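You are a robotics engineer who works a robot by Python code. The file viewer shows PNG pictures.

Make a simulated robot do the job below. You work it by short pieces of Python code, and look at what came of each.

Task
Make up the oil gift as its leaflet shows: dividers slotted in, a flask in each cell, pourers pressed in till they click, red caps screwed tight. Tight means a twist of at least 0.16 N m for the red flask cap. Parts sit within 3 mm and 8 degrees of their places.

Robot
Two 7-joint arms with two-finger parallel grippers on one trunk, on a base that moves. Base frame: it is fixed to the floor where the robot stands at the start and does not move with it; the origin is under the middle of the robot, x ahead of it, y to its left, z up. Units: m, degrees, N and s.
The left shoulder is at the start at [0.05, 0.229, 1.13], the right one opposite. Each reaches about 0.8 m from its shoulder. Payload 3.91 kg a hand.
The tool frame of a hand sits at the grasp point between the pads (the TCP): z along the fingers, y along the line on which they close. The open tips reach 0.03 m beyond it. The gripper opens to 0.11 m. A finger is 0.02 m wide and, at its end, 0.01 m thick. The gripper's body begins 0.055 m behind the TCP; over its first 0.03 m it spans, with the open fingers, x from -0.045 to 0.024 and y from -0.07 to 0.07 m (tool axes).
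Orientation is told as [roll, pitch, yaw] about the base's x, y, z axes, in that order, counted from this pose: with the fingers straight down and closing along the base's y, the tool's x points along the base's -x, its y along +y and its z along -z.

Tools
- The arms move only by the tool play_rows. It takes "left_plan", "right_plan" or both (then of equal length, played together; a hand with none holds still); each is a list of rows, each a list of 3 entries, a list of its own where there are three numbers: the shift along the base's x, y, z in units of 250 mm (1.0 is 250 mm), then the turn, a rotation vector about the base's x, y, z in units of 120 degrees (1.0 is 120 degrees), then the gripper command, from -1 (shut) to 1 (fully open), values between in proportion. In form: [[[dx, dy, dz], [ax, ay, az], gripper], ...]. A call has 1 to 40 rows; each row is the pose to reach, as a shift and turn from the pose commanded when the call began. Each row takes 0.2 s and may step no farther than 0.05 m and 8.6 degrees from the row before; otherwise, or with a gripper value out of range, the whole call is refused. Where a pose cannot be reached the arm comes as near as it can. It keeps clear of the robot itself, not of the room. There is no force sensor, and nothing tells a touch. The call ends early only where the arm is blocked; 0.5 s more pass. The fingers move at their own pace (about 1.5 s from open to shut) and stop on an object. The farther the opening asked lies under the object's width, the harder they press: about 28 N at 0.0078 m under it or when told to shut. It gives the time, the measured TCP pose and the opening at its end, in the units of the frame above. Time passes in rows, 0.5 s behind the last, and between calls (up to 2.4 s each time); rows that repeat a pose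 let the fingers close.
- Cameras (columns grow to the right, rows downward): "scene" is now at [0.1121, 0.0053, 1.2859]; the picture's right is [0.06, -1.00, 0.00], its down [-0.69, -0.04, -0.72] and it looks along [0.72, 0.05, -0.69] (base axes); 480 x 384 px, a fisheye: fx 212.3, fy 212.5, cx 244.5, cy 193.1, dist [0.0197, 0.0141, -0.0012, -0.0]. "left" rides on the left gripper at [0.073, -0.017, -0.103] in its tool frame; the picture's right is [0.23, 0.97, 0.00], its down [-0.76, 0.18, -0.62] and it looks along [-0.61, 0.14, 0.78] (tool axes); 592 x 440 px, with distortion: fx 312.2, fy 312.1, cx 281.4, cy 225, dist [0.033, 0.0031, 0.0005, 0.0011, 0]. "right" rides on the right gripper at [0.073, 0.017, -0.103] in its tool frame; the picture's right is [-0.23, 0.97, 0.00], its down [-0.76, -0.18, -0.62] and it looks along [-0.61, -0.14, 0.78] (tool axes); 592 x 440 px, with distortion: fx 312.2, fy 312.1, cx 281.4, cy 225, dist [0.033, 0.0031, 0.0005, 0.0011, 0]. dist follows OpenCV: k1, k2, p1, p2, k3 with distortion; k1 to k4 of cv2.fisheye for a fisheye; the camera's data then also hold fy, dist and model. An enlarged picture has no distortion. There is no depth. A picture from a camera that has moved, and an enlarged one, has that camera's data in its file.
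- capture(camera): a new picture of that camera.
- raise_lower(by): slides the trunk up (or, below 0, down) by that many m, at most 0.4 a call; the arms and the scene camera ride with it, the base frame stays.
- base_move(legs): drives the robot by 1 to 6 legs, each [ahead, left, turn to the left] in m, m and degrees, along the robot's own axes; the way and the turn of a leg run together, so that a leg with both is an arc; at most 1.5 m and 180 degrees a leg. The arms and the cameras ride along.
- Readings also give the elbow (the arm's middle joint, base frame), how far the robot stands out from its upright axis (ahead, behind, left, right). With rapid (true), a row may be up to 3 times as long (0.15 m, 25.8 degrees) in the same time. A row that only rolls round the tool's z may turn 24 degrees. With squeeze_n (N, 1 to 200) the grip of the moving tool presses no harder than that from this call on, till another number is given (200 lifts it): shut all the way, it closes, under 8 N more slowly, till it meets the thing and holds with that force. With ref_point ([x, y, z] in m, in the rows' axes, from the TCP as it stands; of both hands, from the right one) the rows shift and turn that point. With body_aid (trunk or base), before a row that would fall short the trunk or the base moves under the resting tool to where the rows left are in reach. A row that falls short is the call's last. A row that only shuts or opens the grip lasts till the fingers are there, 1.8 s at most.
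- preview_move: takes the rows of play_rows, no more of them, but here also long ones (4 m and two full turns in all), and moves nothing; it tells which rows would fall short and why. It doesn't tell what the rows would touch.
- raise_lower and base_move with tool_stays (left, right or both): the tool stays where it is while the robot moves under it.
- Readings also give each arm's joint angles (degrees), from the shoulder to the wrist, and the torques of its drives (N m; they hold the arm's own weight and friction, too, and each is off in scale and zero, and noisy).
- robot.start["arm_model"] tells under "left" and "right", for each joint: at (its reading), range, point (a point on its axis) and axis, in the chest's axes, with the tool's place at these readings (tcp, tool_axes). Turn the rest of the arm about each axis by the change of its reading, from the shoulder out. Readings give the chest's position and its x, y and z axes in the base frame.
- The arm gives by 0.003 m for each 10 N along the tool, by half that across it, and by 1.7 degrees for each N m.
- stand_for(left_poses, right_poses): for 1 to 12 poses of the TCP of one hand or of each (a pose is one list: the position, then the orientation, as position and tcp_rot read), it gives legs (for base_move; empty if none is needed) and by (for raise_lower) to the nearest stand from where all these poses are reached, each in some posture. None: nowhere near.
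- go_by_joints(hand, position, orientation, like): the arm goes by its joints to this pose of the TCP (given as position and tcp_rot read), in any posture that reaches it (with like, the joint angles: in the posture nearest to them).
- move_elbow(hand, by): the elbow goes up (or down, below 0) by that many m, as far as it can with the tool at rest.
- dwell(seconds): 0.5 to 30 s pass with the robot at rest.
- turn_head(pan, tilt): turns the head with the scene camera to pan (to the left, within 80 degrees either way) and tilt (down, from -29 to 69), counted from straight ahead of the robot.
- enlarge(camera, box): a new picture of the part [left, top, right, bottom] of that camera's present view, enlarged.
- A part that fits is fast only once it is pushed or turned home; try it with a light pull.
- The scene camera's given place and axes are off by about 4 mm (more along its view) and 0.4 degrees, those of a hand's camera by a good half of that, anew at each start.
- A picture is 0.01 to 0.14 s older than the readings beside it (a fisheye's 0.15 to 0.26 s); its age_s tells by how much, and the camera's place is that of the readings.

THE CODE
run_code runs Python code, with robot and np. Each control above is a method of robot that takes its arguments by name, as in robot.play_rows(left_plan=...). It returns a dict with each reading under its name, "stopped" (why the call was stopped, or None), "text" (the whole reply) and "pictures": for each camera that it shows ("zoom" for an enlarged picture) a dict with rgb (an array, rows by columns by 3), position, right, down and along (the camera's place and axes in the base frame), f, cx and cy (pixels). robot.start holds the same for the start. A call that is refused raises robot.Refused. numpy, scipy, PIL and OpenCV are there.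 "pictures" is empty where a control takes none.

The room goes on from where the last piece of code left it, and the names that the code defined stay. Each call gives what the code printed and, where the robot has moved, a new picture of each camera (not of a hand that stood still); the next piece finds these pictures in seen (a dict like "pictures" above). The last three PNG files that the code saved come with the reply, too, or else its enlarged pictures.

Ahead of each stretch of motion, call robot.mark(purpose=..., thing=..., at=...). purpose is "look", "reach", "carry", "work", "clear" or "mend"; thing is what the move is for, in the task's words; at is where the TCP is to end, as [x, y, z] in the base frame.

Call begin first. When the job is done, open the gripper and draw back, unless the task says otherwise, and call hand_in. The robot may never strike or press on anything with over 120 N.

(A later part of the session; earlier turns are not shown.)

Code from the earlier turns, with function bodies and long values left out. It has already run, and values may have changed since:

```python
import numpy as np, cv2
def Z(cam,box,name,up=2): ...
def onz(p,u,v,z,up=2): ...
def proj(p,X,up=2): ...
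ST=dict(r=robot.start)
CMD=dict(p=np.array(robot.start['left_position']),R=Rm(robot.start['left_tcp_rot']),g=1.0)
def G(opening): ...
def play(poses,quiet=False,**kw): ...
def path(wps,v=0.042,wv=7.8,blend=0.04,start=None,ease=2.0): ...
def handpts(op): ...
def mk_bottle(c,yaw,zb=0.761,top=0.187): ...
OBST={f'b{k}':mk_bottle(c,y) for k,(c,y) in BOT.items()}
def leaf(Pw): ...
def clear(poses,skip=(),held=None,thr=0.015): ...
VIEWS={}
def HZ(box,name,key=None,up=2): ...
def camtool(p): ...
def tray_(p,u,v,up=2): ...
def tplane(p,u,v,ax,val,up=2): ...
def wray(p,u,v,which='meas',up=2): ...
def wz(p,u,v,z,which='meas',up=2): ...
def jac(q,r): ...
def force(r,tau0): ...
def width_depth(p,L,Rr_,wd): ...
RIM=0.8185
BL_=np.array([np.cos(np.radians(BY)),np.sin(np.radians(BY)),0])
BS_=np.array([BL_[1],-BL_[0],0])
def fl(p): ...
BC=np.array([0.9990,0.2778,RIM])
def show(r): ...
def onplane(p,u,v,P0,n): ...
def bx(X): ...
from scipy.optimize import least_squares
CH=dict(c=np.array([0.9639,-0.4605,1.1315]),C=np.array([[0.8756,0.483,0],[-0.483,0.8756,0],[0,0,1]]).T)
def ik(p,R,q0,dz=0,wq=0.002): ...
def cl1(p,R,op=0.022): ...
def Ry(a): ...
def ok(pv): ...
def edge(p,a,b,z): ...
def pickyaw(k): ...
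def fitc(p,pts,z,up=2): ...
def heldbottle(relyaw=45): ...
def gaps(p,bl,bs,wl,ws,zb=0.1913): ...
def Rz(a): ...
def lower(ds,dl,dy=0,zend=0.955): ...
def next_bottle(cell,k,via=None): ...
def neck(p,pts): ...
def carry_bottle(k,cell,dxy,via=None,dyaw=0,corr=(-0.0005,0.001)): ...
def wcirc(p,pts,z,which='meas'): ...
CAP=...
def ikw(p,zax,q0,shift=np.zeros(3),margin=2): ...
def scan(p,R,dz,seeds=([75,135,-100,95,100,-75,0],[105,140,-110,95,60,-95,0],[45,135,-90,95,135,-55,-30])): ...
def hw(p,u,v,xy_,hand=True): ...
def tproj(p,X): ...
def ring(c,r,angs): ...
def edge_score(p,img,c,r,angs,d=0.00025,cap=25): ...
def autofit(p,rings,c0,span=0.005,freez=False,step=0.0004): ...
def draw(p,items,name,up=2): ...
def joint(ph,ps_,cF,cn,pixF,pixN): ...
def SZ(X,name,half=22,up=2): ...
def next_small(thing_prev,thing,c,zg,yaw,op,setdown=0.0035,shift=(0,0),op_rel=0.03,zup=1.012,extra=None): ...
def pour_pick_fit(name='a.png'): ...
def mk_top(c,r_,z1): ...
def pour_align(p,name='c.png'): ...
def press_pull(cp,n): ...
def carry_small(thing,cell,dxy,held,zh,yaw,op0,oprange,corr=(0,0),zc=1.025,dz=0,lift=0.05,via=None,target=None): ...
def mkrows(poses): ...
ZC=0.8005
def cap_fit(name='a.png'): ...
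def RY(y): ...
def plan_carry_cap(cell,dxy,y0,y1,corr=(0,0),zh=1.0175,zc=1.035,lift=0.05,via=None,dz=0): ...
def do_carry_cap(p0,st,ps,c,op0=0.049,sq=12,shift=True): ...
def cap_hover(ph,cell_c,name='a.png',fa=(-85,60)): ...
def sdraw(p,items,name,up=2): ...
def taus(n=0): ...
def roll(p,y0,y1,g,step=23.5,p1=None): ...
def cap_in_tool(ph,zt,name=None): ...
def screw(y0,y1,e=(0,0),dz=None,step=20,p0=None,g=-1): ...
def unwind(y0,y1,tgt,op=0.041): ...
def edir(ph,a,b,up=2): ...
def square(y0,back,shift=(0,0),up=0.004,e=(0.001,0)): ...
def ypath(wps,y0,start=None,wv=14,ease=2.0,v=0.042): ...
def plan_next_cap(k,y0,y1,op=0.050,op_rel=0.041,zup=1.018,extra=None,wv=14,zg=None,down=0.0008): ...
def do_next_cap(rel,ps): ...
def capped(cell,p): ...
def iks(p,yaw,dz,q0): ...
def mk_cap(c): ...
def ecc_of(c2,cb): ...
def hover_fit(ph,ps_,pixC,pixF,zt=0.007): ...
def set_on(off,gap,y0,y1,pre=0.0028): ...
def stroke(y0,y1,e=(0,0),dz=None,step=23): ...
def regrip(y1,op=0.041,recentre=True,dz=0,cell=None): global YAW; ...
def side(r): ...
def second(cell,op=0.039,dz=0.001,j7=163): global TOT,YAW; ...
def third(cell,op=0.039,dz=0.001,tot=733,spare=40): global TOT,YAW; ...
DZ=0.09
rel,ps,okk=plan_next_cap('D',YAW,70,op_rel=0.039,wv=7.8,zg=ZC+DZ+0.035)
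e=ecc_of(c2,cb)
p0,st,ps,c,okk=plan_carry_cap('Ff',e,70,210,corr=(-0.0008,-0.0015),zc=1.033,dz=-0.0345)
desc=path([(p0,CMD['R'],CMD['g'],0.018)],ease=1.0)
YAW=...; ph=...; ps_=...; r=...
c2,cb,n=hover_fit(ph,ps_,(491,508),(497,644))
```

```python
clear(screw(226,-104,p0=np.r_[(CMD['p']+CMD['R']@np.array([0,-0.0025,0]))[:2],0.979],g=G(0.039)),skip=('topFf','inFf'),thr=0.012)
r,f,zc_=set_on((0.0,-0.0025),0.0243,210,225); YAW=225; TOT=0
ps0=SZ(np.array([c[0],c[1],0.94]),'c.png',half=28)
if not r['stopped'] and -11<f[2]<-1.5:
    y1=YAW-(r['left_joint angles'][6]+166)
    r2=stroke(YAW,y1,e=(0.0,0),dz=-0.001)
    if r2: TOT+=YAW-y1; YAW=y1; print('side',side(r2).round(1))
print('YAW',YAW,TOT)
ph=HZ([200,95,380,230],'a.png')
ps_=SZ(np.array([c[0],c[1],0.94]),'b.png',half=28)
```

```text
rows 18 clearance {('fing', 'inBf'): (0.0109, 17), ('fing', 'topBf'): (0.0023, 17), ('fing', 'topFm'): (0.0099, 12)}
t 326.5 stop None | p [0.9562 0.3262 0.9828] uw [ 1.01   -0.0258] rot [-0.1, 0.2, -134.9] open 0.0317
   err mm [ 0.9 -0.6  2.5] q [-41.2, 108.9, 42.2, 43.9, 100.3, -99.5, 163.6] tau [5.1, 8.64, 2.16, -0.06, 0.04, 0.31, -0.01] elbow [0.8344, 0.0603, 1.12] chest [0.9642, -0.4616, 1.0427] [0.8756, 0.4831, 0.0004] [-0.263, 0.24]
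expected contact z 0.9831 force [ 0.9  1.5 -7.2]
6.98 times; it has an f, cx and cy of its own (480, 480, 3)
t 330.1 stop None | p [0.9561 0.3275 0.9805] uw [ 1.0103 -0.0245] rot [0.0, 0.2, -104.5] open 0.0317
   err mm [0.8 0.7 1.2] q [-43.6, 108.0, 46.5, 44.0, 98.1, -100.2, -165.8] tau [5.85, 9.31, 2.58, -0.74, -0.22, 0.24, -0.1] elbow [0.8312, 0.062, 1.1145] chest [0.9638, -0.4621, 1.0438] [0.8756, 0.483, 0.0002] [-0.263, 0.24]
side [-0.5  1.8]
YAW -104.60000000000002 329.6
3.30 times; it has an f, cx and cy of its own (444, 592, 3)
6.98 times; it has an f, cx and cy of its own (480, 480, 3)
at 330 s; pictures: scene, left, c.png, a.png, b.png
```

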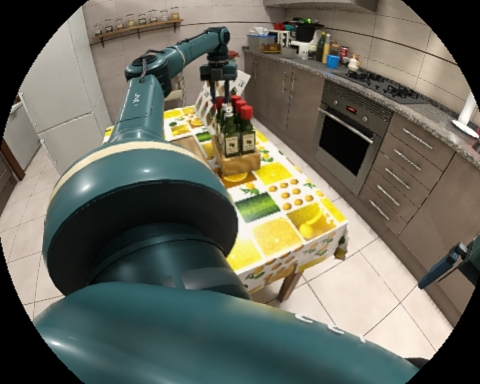

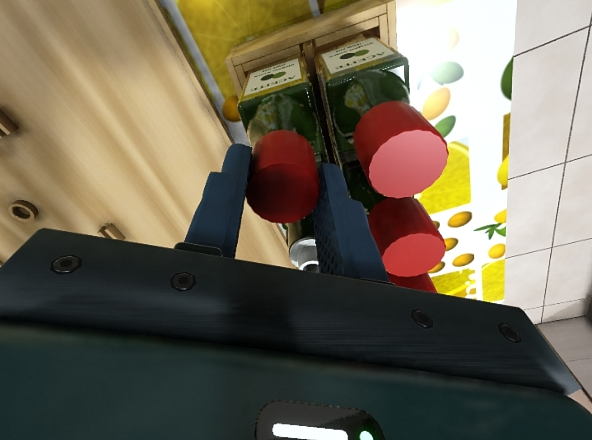

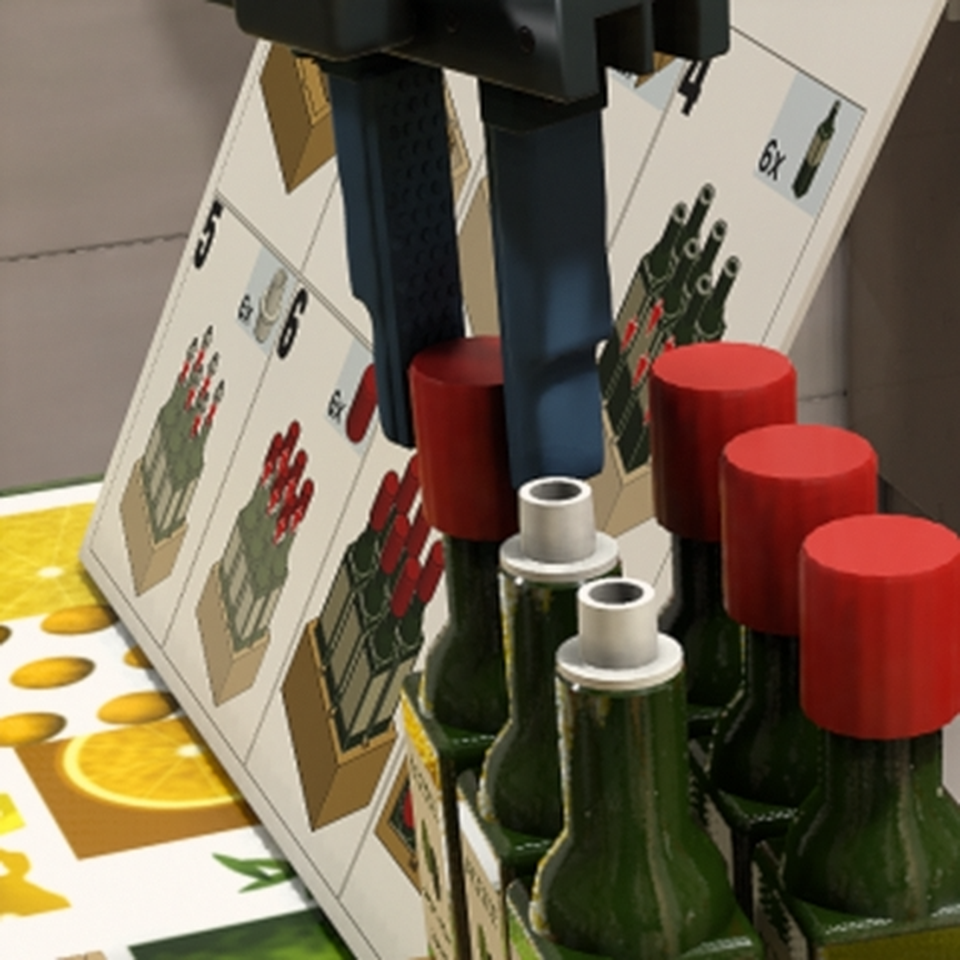

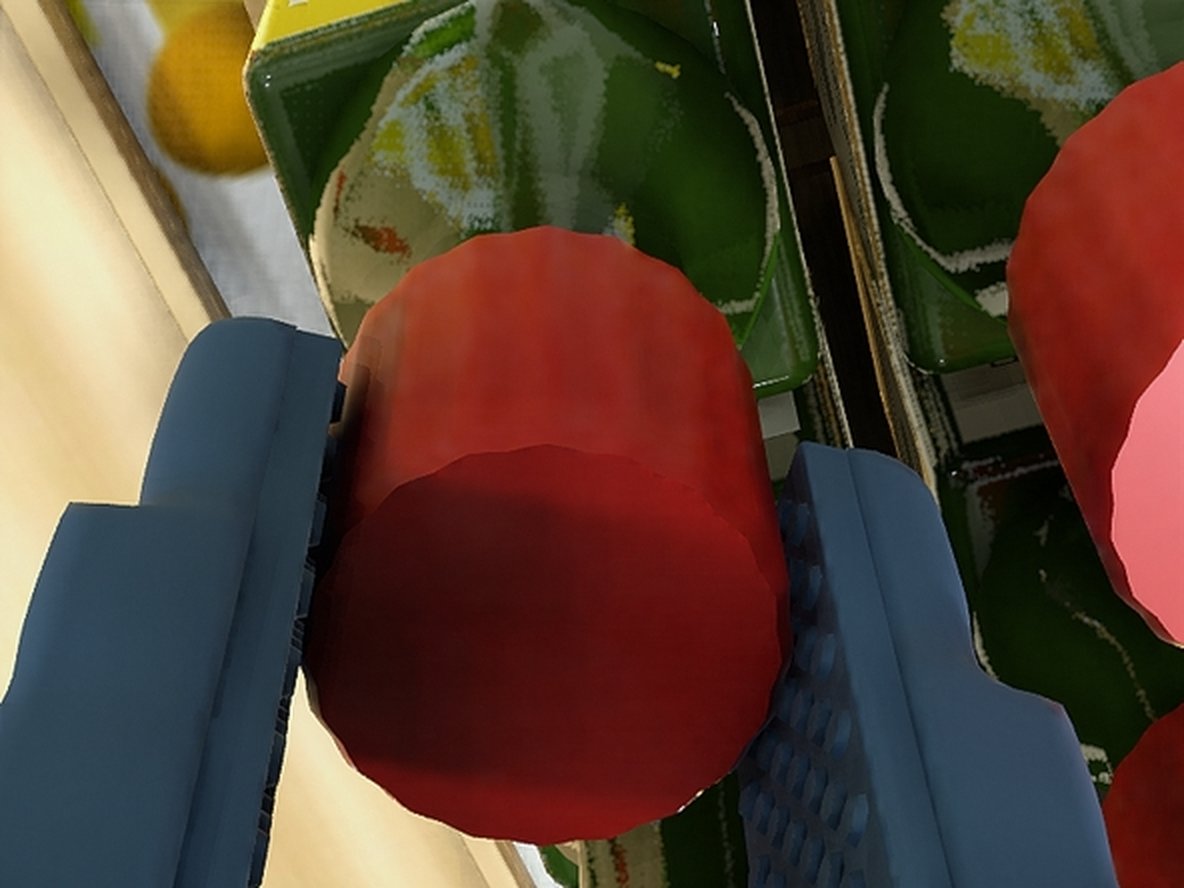

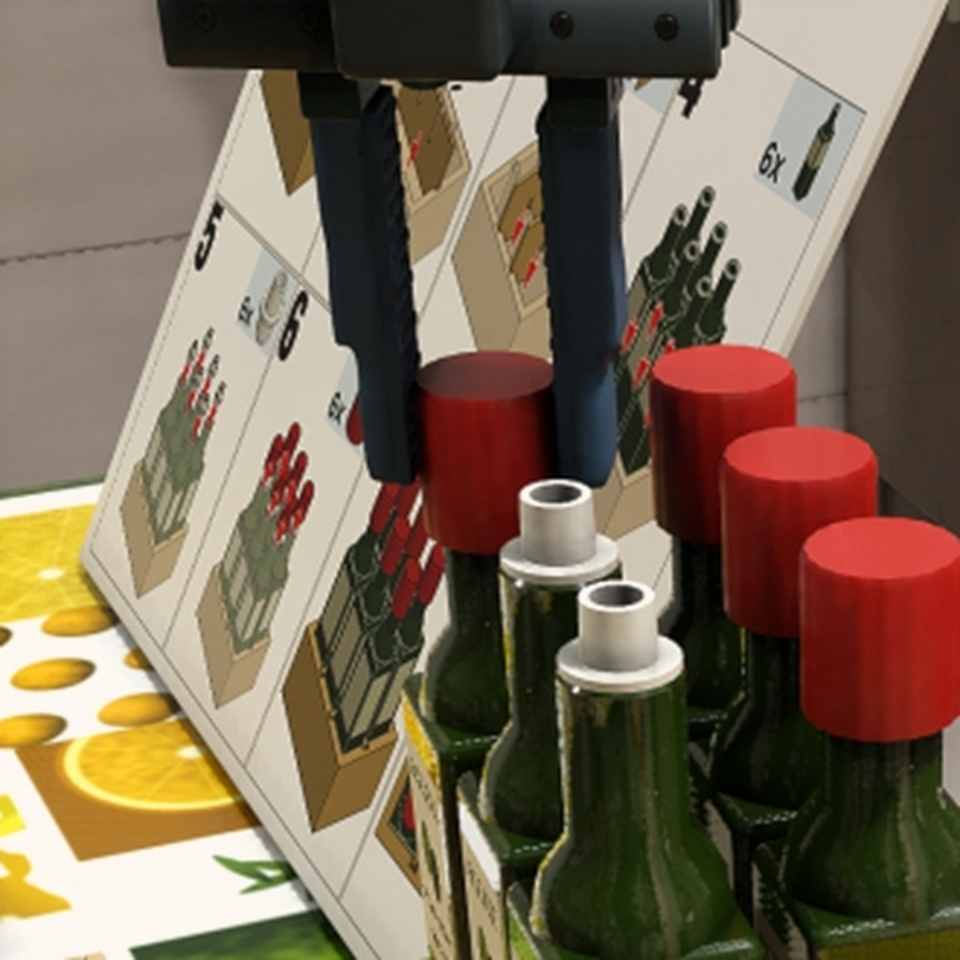

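```python
r2=second('Ff',dz=0.002)
ph=HZ([200,95,380,230],'a.png')
ps_=SZ(np.array([c[0],c[1],0.94]),'b.png',half=28)
```

```text
rows 17 clearance {('fing', 'topBf'): (0.0048, 2)}
t 334.8 stop None | p [0.9554 0.3272 0.981 ] uw [ 1.0096 -0.0246] rot [0.4, -0.1, -136.0] open 0.0316
   err mm [ 0.1  0.4 -0.3] q [-40.3, 109.5, 39.4, 43.3, 102.3, -99.0, 161.9] tau [6.19, 12.02, 3.39, -1.41, -0.13, 0.1, -0.15] elbow [0.8355, 0.0563, 1.1209] chest [0.9647, -0.4611, 1.042] [0.8756, 0.483, 0.0] [-0.263, 0.24]
3.30 times; it has an f, cx and cy of its own (444, 592, 3)
top [ 0.0034 -0.0011  0.005 ] 20.3 free [ 0.0031 -0.001   0.0055] 20.6 bottom [ 0.0027 -0.0006  0.037 ] 24.2
ecc [-0.0001 -0.    ]
t 338.4 stop None | p [0.9557 0.3272 0.9773] uw [ 1.0099 -0.0247] rot [0.1, -0.1, -103.6] open 0.0316
   err mm [ 0.5  0.4 -1.3] q [-44.3, 107.9, 47.7, 43.7, 97.6, -100.5, -165.1] tau [6.59, 11.4, 3.32, -0.24, -0.06, 0.06, -0.15] elbow [0.8273, 0.0602, 1.1137] chest [0.9646, -0.461, 1.0423] [0.8756, 0.4831, 0.0] [-0.263, 0.24]
side [-0.2  0.6] YAW -103.69999999999999 TOT 657.5
3.30 times; it has an f, cx and cy of its own (444, 592, 3)
6.98 times; it has an f, cx and cy of its own (480, 480, 3)
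at 338 s; pictures: scene, c.png, a.png, b.png
```

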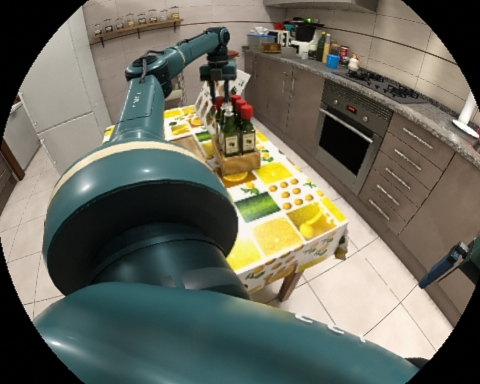

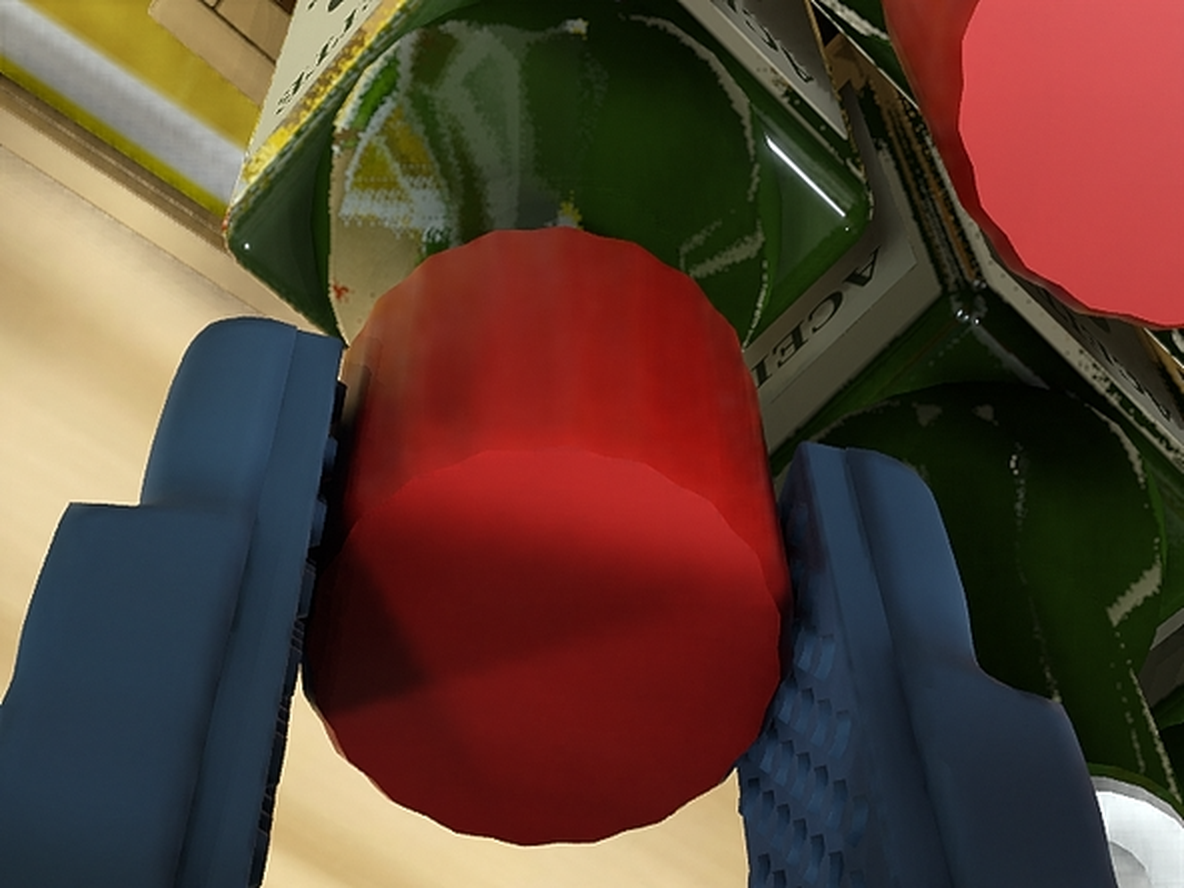

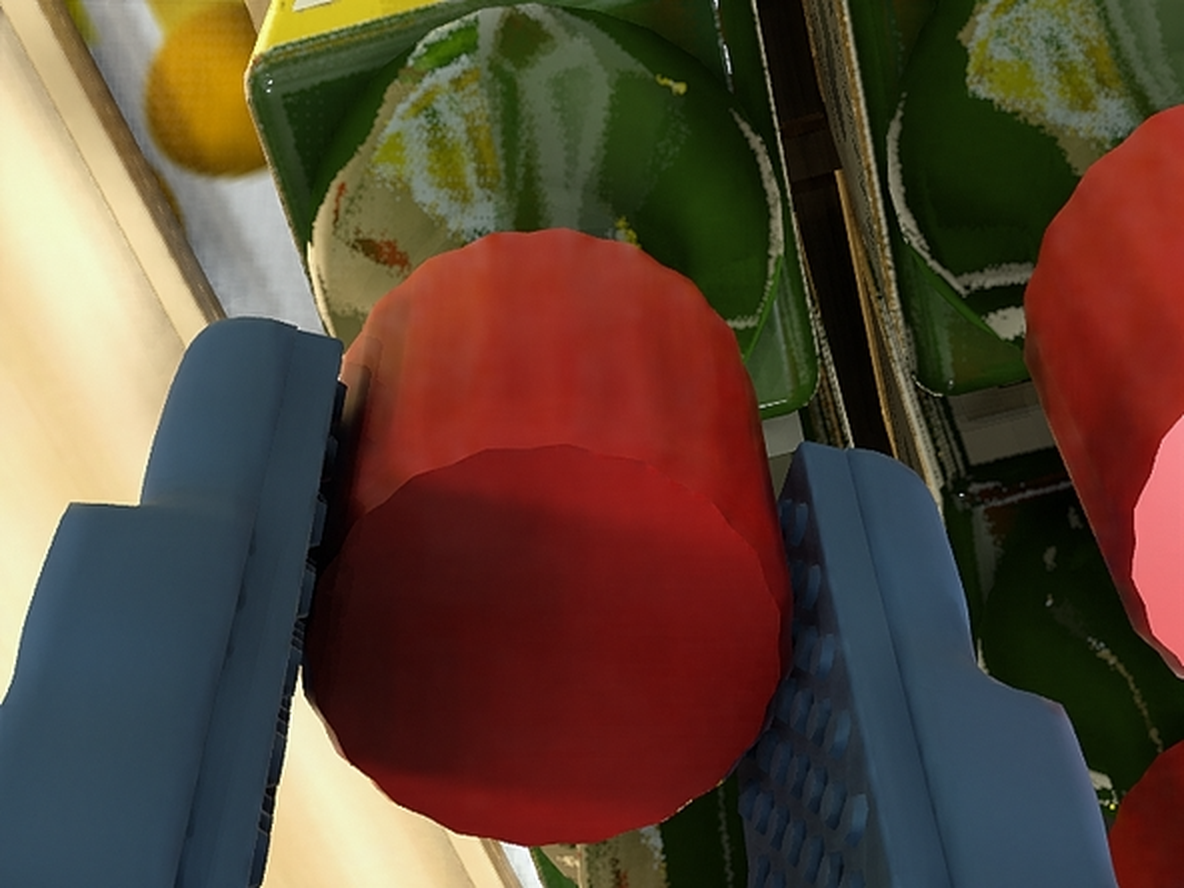

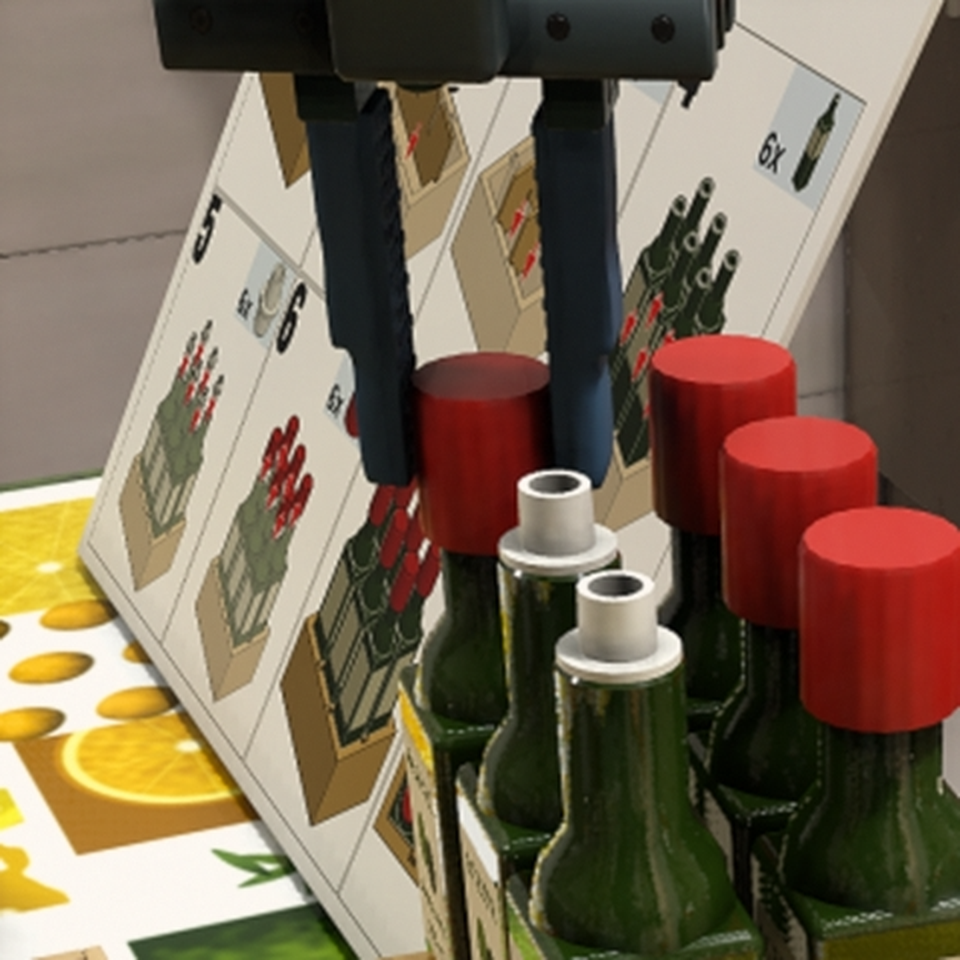

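```python
r2,e=third('Ff',dz=0.0015,tot=732)
ph=HZ([200,95,380,230],'a.png')
pw=HZ([130,0,430,225],'b.png')
ps_=SZ(np.array([c[0],c[1],0.94]),'c.png',half=28)
```

```text
rows 8 clearance {('fing', 'topBf'): (0.0042, 2)}
t 341.2 stop None | p [0.9555 0.3267 0.9795] uw [ 1.0095 -0.0251] rot [-0.2, -0.1, 10.0] open 0.0315
   err mm [ 0.3 -0.1 -0.6] q [-44.1, 107.9, 47.6, 43.8, 97.6, -100.7, -51.5] tau [7.13, 10.37, 3.31, -0.05, -0.06, 0.0, 0.0] elbow [0.8306, 0.0596, 1.1103] chest [0.9645, -0.4607, 1.0437] [0.8756, 0.483, 0.0] [-0.263, 0.24]
3.30 times; it has an f, cx and cy of its own (444, 592, 3)
top [ 0.0047 -0.0009  0.005 ] 14.9 free [ 0.0044 -0.0008  0.0054] 15.0 bottom [ 0.003  -0.001   0.0369] 23.1
ecc [ 0.0007 -0.0001]
t 342.8 stop None | p [0.956  0.328  0.9796] uw [ 1.0104 -0.024 ] rot [0.1, -0.1, -63.9] open 0.0321
   err mm [1.2 1.9 0.2] q [-43.5, 107.8, 46.9, 44.1, 97.6, -100.5, -125.2] tau [7.38, 11.05, 3.78, -0.74, -0.08, -0.47, -0.54] elbow [0.8277, 0.0624, 1.1133] chest [0.9647, -0.4604, 1.0437] [0.8756, 0.483, -0.0005] [-0.263, 0.24]
side s,l -2.1 -1.3 YAW -64.6 TOT 732.0 tau7 -0.54
3.30 times; it has an f, cx and cy of its own (444, 592, 3)
1.99 times; it has an f, cx and cy of its own (444, 592, 3)
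6.98 times; it has an f, cx and cy of its own (480, 480, 3)
at 343 s; pictures: scene, left, a.png, b.png, c.png
```

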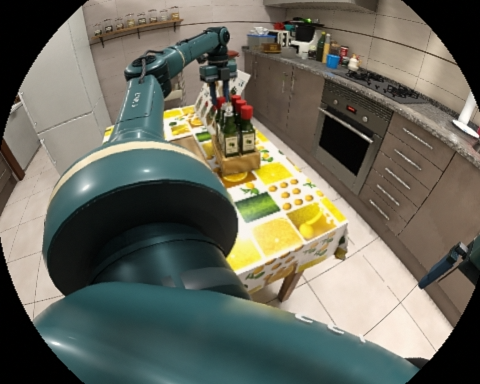

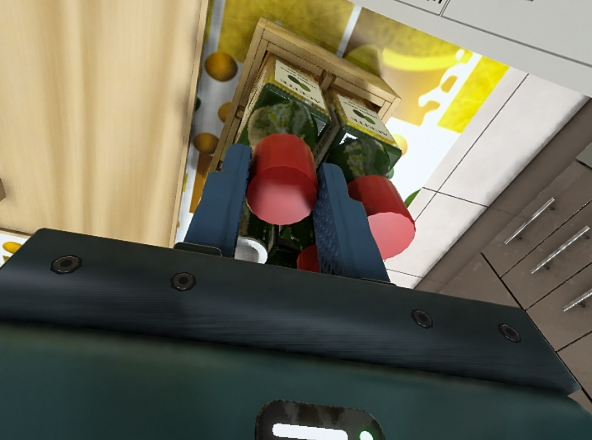

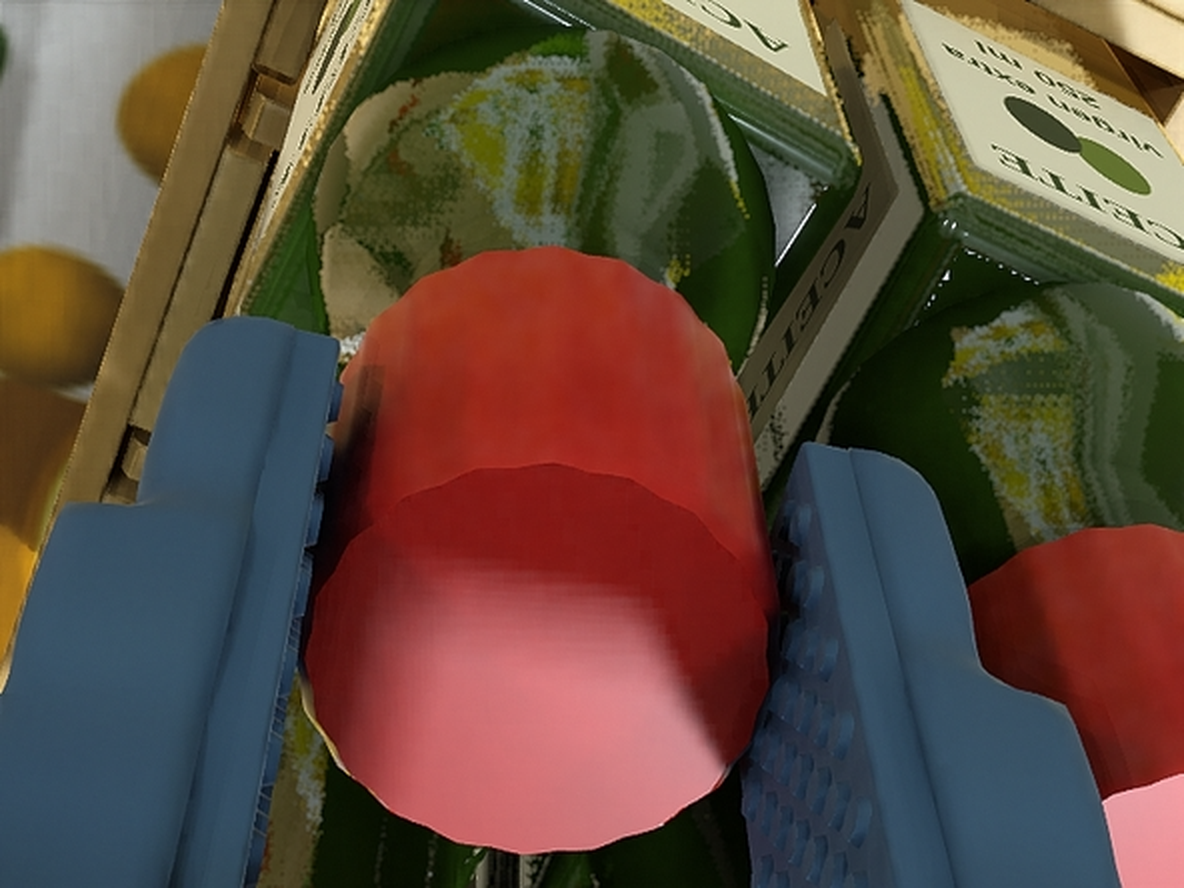

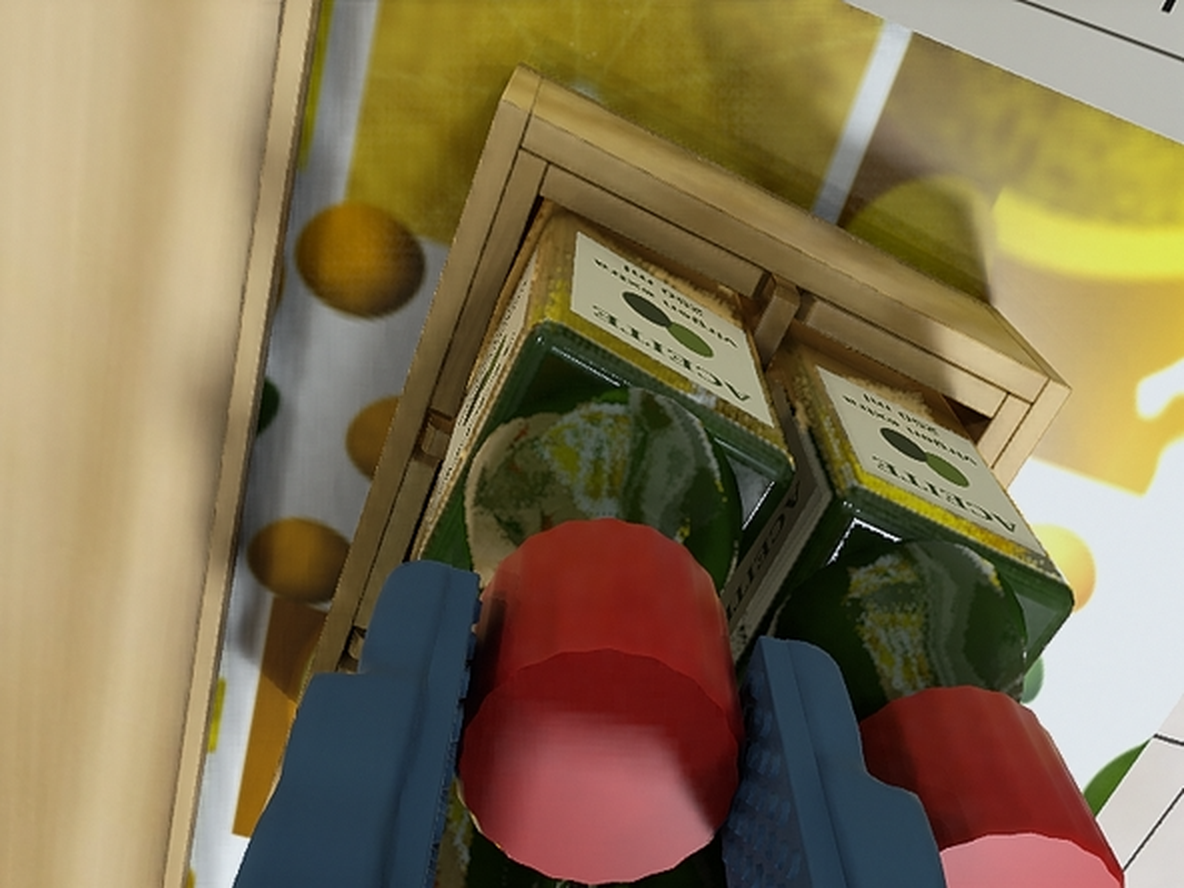

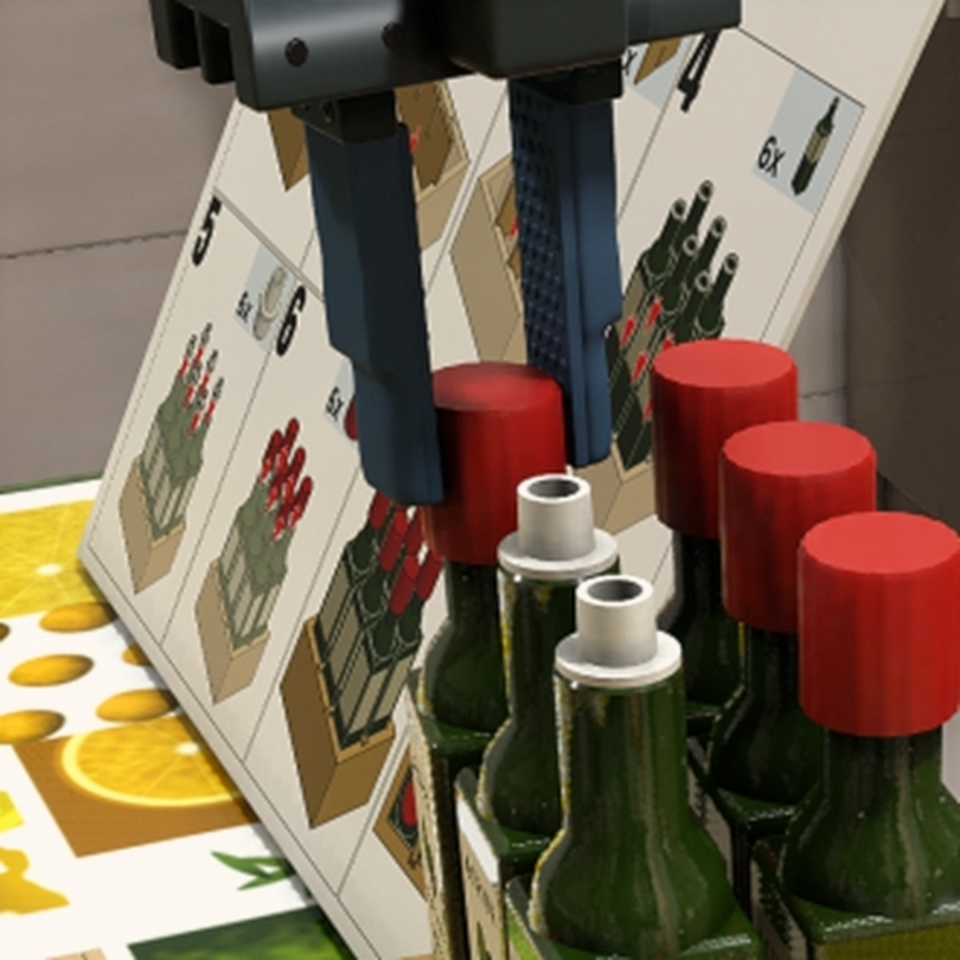

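```python
c2,cb=cap_in_tool(ph,0.007); e=ecc_of(c2,cb)
tw=[edir(pw,(572,312),(771,426)),edir(pw,(577,232),(729,305)),edir(pw,(545,322),(790,457))]
print(tw,'box',edir(pw,(547,166),(1003,395)),edir(pw,(500,100),(345,570)),'Bf',edir(pw,(858,486),(1031,556)),'ecc',e,'axis',bx(CMD['p']+CMD['R']@np.r_[e,0]))
back=-np.median(tw)+0.8; print(back)
if 3<back<8.5:
    robot.mark(purpose='work',thing='red cap',at=fl(CMD['p']))
    r=play(square(YAW,back,shift=(0.0008,0.0003),e=(e[0],0))); YAW+=back
    print('side',side(r).round(1))
    pw=HZ([130,0,430,225],'a.png')
    ps_=SZ(np.array([c[0],c[1],0.92]),'b.png',half=32)
```

```text
top [ 0.001  -0.0009  0.007 ] 21.4 free [ 0.0005 -0.0008  0.0079] 21.9 bottom [ 0.0003 -0.0005  0.0394] 24.4
[-4.5, 0.3, -3.9] box -0.1 0.2 Bf 2.5 ecc [-0.0026  0.0002] axis [-0.0291  0.0558  0.9794]
4.7
t 343.9 stop None | p [0.9562 0.3275 0.9796] uw [ 1.0104 -0.0246] rot [0.0, -0.1, -60.0] open 0.032
   err mm [0.8 1.  0.2] q [-43.3, 107.7, 46.8, 44.3, 97.7, -100.5, -121.1] tau [6.74, 12.0, 3.91, -0.59, 0.05, 0.07, -0.12] elbow [0.8277, 0.0624, 1.1133] chest [0.9645, -0.4605, 1.0437] [0.8756, 0.483, -0.0002] [-0.263, 0.24]
side [0.3 0.4]
1.99 times; it has an f, cx and cy of its own (444, 592, 3)
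6.20 times; it has an f, cx and cy of its own (480, 480, 3)
at 344 s; pictures: scene, left, a.png, b.png
```

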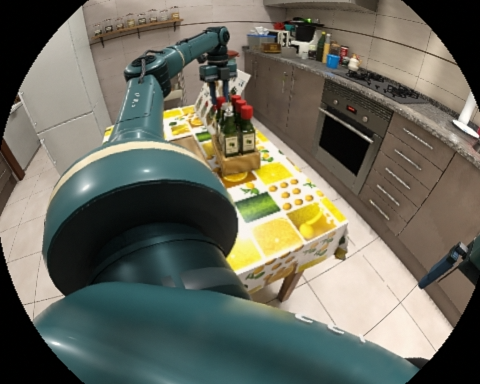

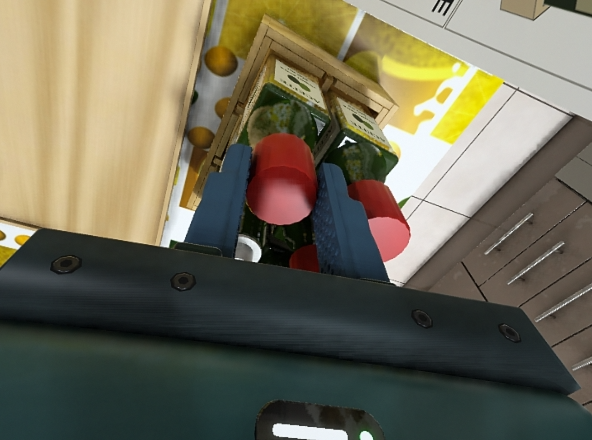

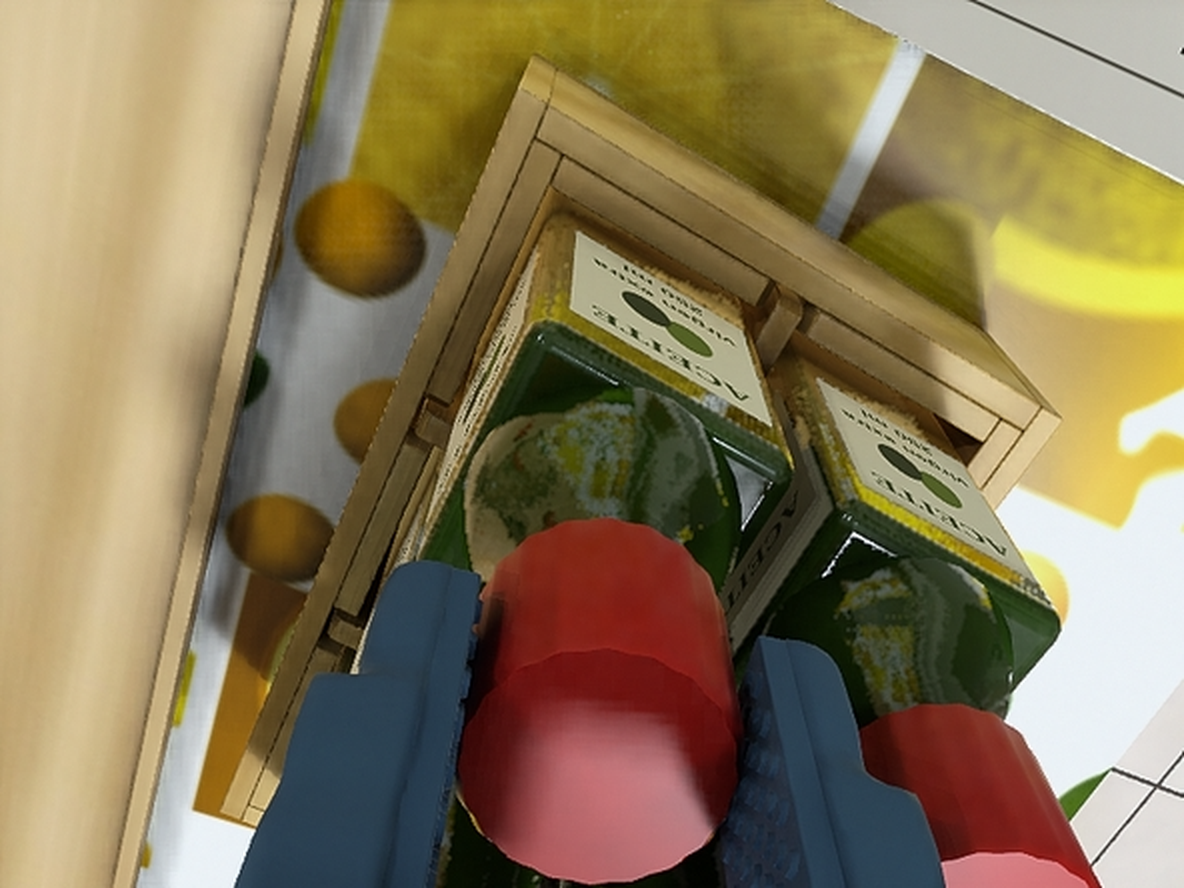

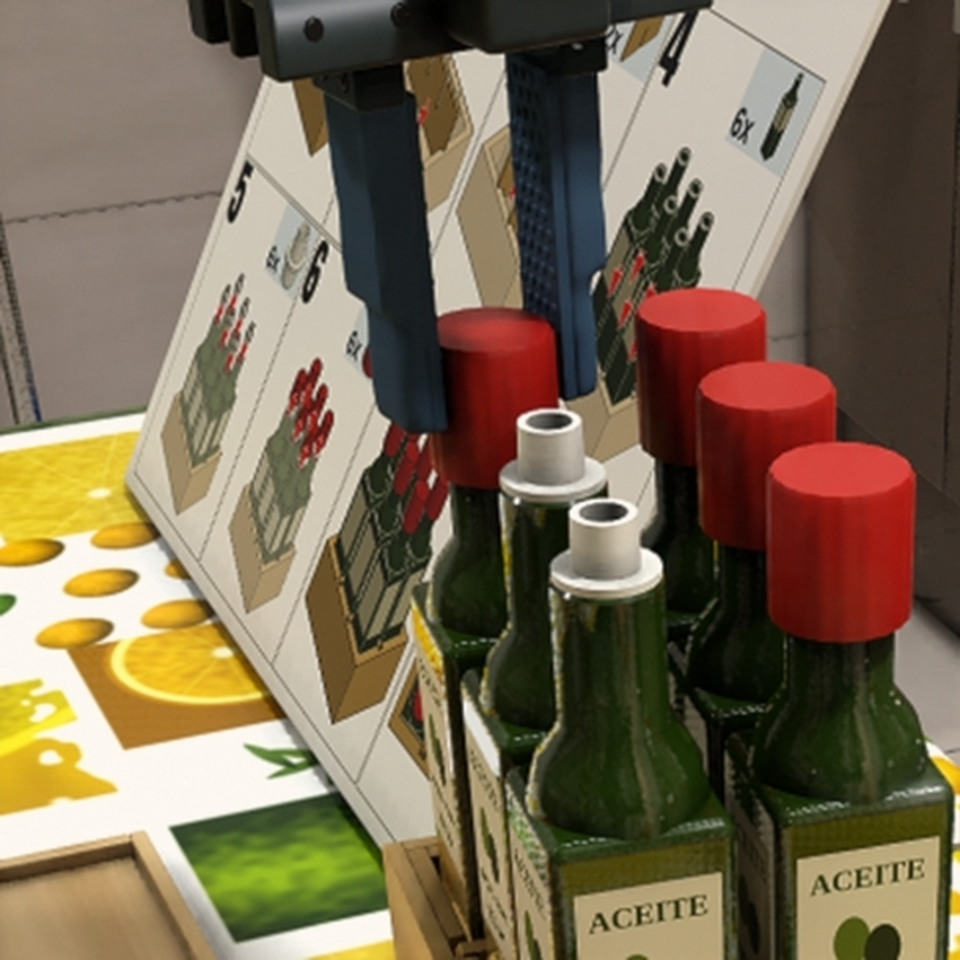

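```python
VIEWS['Ff_done']=pw
pz_=Z('left',[255,40,405,152],'a.png'); pz_['meas']=pw['meas']; VIEWS['far_zoom']=pz_
sF=SZ(np.r_[BC[:2]-0.075*BL_[:2],0.85],'b.png',half=26)
```

```text
3.97 times; it has an f, cx and cy of its own (444, 592, 3)
8.43 times; it has an f, cx and cy of its own (480, 480, 3)
at 344 s; pictures: a.png, b.png
```

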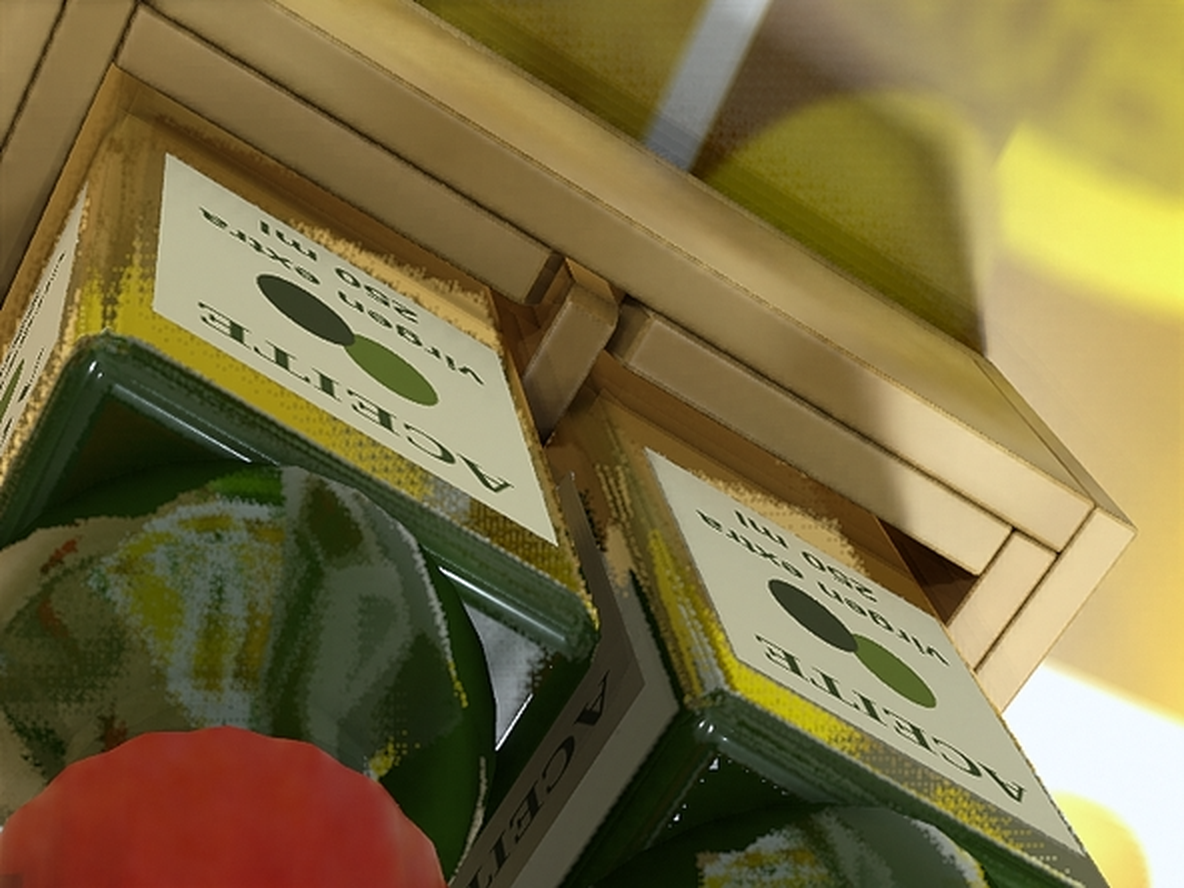

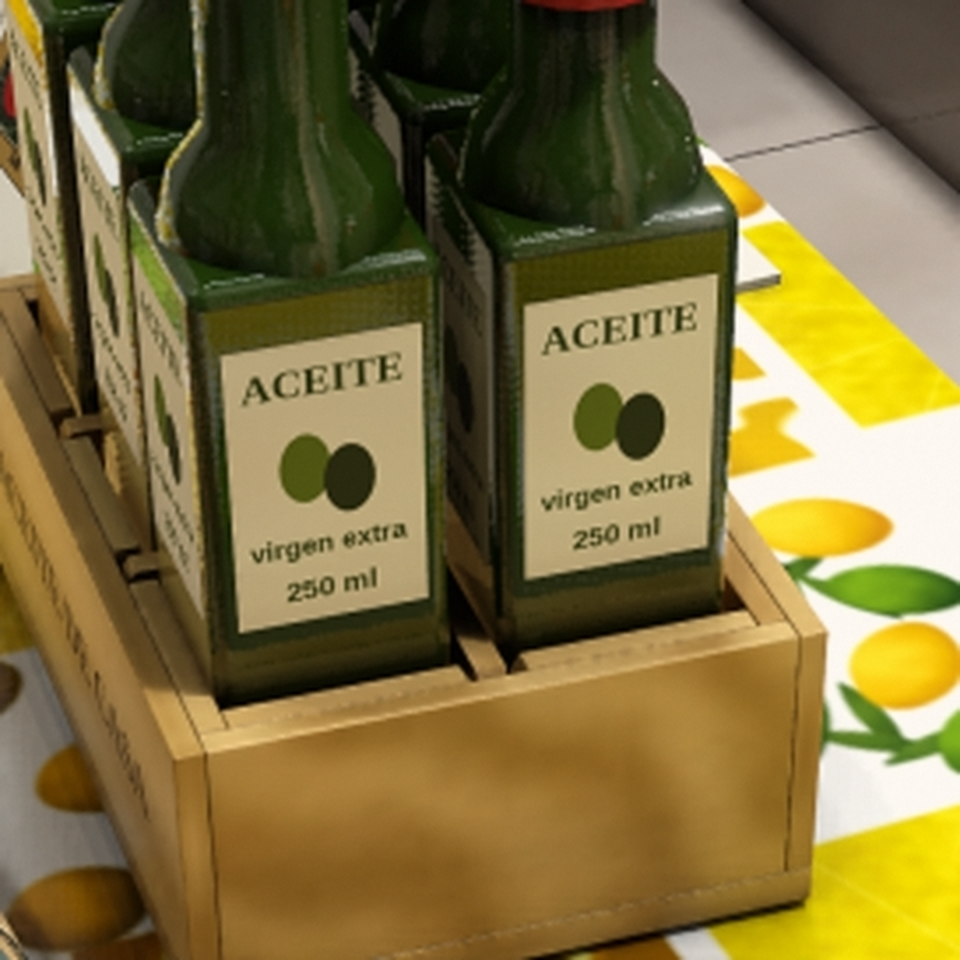

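```python
def bw(s,l,z): return np.r_[BC[:2]+s*BS_[:2]+l*BL_[:2],z]
def hproj(p,X,up=2):
    P_,R_=p['meas']; return (tproj(p,(np.array(X)-P_)@R_)[0]+0.5)*up-0.5
for u,v in [(222,708),(745,609),(176,757),(827,632)]: print('scene',bx(onz(sF,u,v,RIM)))
for u,v in [(113,63),(978,576),(1137,533)]: print('hand',bx(wz(pz_,u,v,RIM)))
HS=0.0511;HL=0.0779
def lab(s,l,th,side,w,z0,z1):
    # side=-1 near face, +1 far face; order: (-s,bottom),(+s,bottom),(-s,top),(+s,top)
    t=np.radians(th); out=[]
    for z in (z0,z1):
        for a in (-w/2,w/2):
            b=side*0.022; out.append(bw(s+a*np.cos(t)-b*np.sin(t),l+a*np.sin(t)+b*np.cos(t),z))
    return out
obs=dict(Fn=[(238,632),(429,597),(221,354),(421,323)],Bn=[(525,579),(708,546),(523,304),(717,274)],Ff=[(167,153),(497,353),(155,312),(557,545)],Bf=[(648,449),(944,626),(734,656),(1075,855)])
nom=dict(Fn=(-0.0268,-0.0536),Bn=(0.0268,-0.0536),Ff=(-0.0268,0.0536),Bf=(0.0268,0.0536))
def res(x):
    w,z0,z1=x[:3]; ds=x[3:6]*1e-3; dh=x[6:9]*1e-3; out=[]
    for sg,px in ((-1,(222,708)),(1,(745,609))): out+=list(proj(sF,bw(sg*HS,-HL,RIM)+ds)-px)
    for sg,px in ((-1,(113,63)),(1,(978,576))): out+=list(hproj(pz_,bw(sg*HS,HL,RIM)+dh)-px)
    for i,k in enumerate(obs):
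        a,b,th=x[9+3*i:12+3*i]
        for X,px in zip(lab(nom[k][0]+a*1e-3,nom[k][1]+b*1e-3,th,-1 if k[1]=='n' else 1,w,z0,z1),obs[k]):
            out+=list((proj(sF,X+ds) if k[1]=='n' else hproj(pz_,X+dh))-px)
    out+=list(x[3:9]/3)
    return np.array(out)
s=least_squares(res,np.r_[0.036,0.83,0.885,np.zeros(18)],x_scale=np.r_[1e-3,1e-3,1e-3,np.ones(18)])
print(s.x[:9].round(4),'rms',np.sqrt(np.mean(s.fun**2)))
for i,k in enumerate(obs): print(k,'ds,dl mm, twist',s.x[9+3*i:12+3*i].round(1))
```

```text
scene [-0.0545 -0.0764  0.8185]
scene [ 0.0486 -0.0766  0.8185]
scene [-0.0664 -0.0886  0.8185]
scene [ 0.0605 -0.0889  0.8185]
hand [-0.0516  0.0828  0.8185]
hand [0.0513 0.0824 0.8185]
hand [0.0632 0.0938 0.8185]
[ 0.0385  0.8112  0.8695 -3.3555 -3.4616  2.6937 -1.8647  4.6579  1.6502] rms 1.9654707481398492
Fn ds,dl mm, twist [ 6.8 32.  -0.2]
Bn ds,dl mm, twist [10.9 31.8 -0.3]
Ff ds,dl mm, twist [ 3.1 -3.7 -1. ]
Bf ds,dl mm, twist [ 7.1 -5.2 -0.9]
at 344 s; pictures: none, as the robot has not moved
```

```python
HS=0.0515;HL=0.0785
def res2(x):
    r_=list(res(x)); r_+=[x[10]*1.0,x[13]*1.0,x[11]*0,x[14]*0]   # near flasks' l only
    r_+=[(x[10]+x[13])*2]
    return np.array(r_)
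s=least_squares(res2,np.r_[0.036,0.83,0.885,np.zeros(18)],x_scale=np.r_[1e-3,1e-3,1e-3,np.ones(18)])
print(s.x[:9].round(4),'rms',np.sqrt(np.mean(s.fun**2)))
for i,k in enumerate(obs): print(k,'ds,dl mm, twist',s.x[9+3*i:12+3*i].round(1))
print(s.fun.round(1))
```

```text
[ 0.036   0.8322  0.887  -3.5478 -4.29    3.7463 -0.9585  3.818  -1.226 ] rms 2.016424115764954
Fn ds,dl mm, twist [-1.3  0.2 -0.5]
Bn ds,dl mm, twist [-0.4 -0.  -0.7]
Ff ds,dl mm, twist [-0.3  0.6 -1. ]
Bf ds,dl mm, twist [-0.2 -0.7 -0.9]
[-2.   0.3  2.1 -1.3  0.3  2.2 -0.4 -2.8  0.5 -1.9  0.  -1.2 -1.5  2.6  1.   0.8 -0.8 -1.6 -0.1 -1.3  0.1  2.2  0.9  0.9 -1.2  0.7 -0.6  0.2 -0.  -1.1  1.5
  0.5 -2.3  0.5 -9.2 -2.3  3.8  0.9  5.7  0.7 -1.2 -1.4  1.2 -0.3  1.3 -0.4  0.2 -0.  -0.  -0.   0.3]
at 344 s; pictures: none, as the robot has not moved
```

```python
capped('Ff',CMD['p']+CMD['R']@np.array([-0.0026,0,0])); OBST.pop('capB')
rel,ps,okk=plan_next_cap('B',YAW,80,op_rel=0.039,wv=7.8)
if okk:
    r=do_next_cap(rel,ps); YAW=80
    ph=HZ([200,95,380,230],'a.png')
    c2,cb=cap_in_tool(ph,r['left_position'][2]-0.7925,'a.png')
    ps_=SZ(np.array([BC[0],BC[1],0.89]),'b.png',half=40)
    e=ecc_of(c2,cb); print(e)
```

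```text
rows 22 clearance {('fing', 'topFf'): (0.0143, 1)}
every row is in reach
t 350.3 stop None | p [0.6188 0.2719 0.7998] uw [0.6747 0.0403] rot [0.0, 0.1, 79.9] open 0.0499
   err mm [-0.2  2.2 -0.7] q [74.2, 109.2, -103.8, 43.5, 115.0, -74.7, -18.8] tau [-3.35, 5.06, 3.34, -1.85, -0.01, -0.06, -0.03] elbow [0.6818, -0.0133, 1.0602] chest [0.9645, -0.4607, 1.0433] [0.8756, 0.483, 0.0] [-0.263, 0.24]
3.30 times; it has an f, cx and cy of its own (444, 592, 3)
top [ 0.004  -0.0014  0.0073] 20.4 free [ 0.0045 -0.0015  0.0062] 20.8 bottom [ 0.0043 -0.0014  0.0377] 23.3
5.24 times; it has an f, cx and cy of its own (480, 480, 3)
[ 0.0014 -0.0007]
at 350 s; pictures: scene, left, a.png, b.png
```

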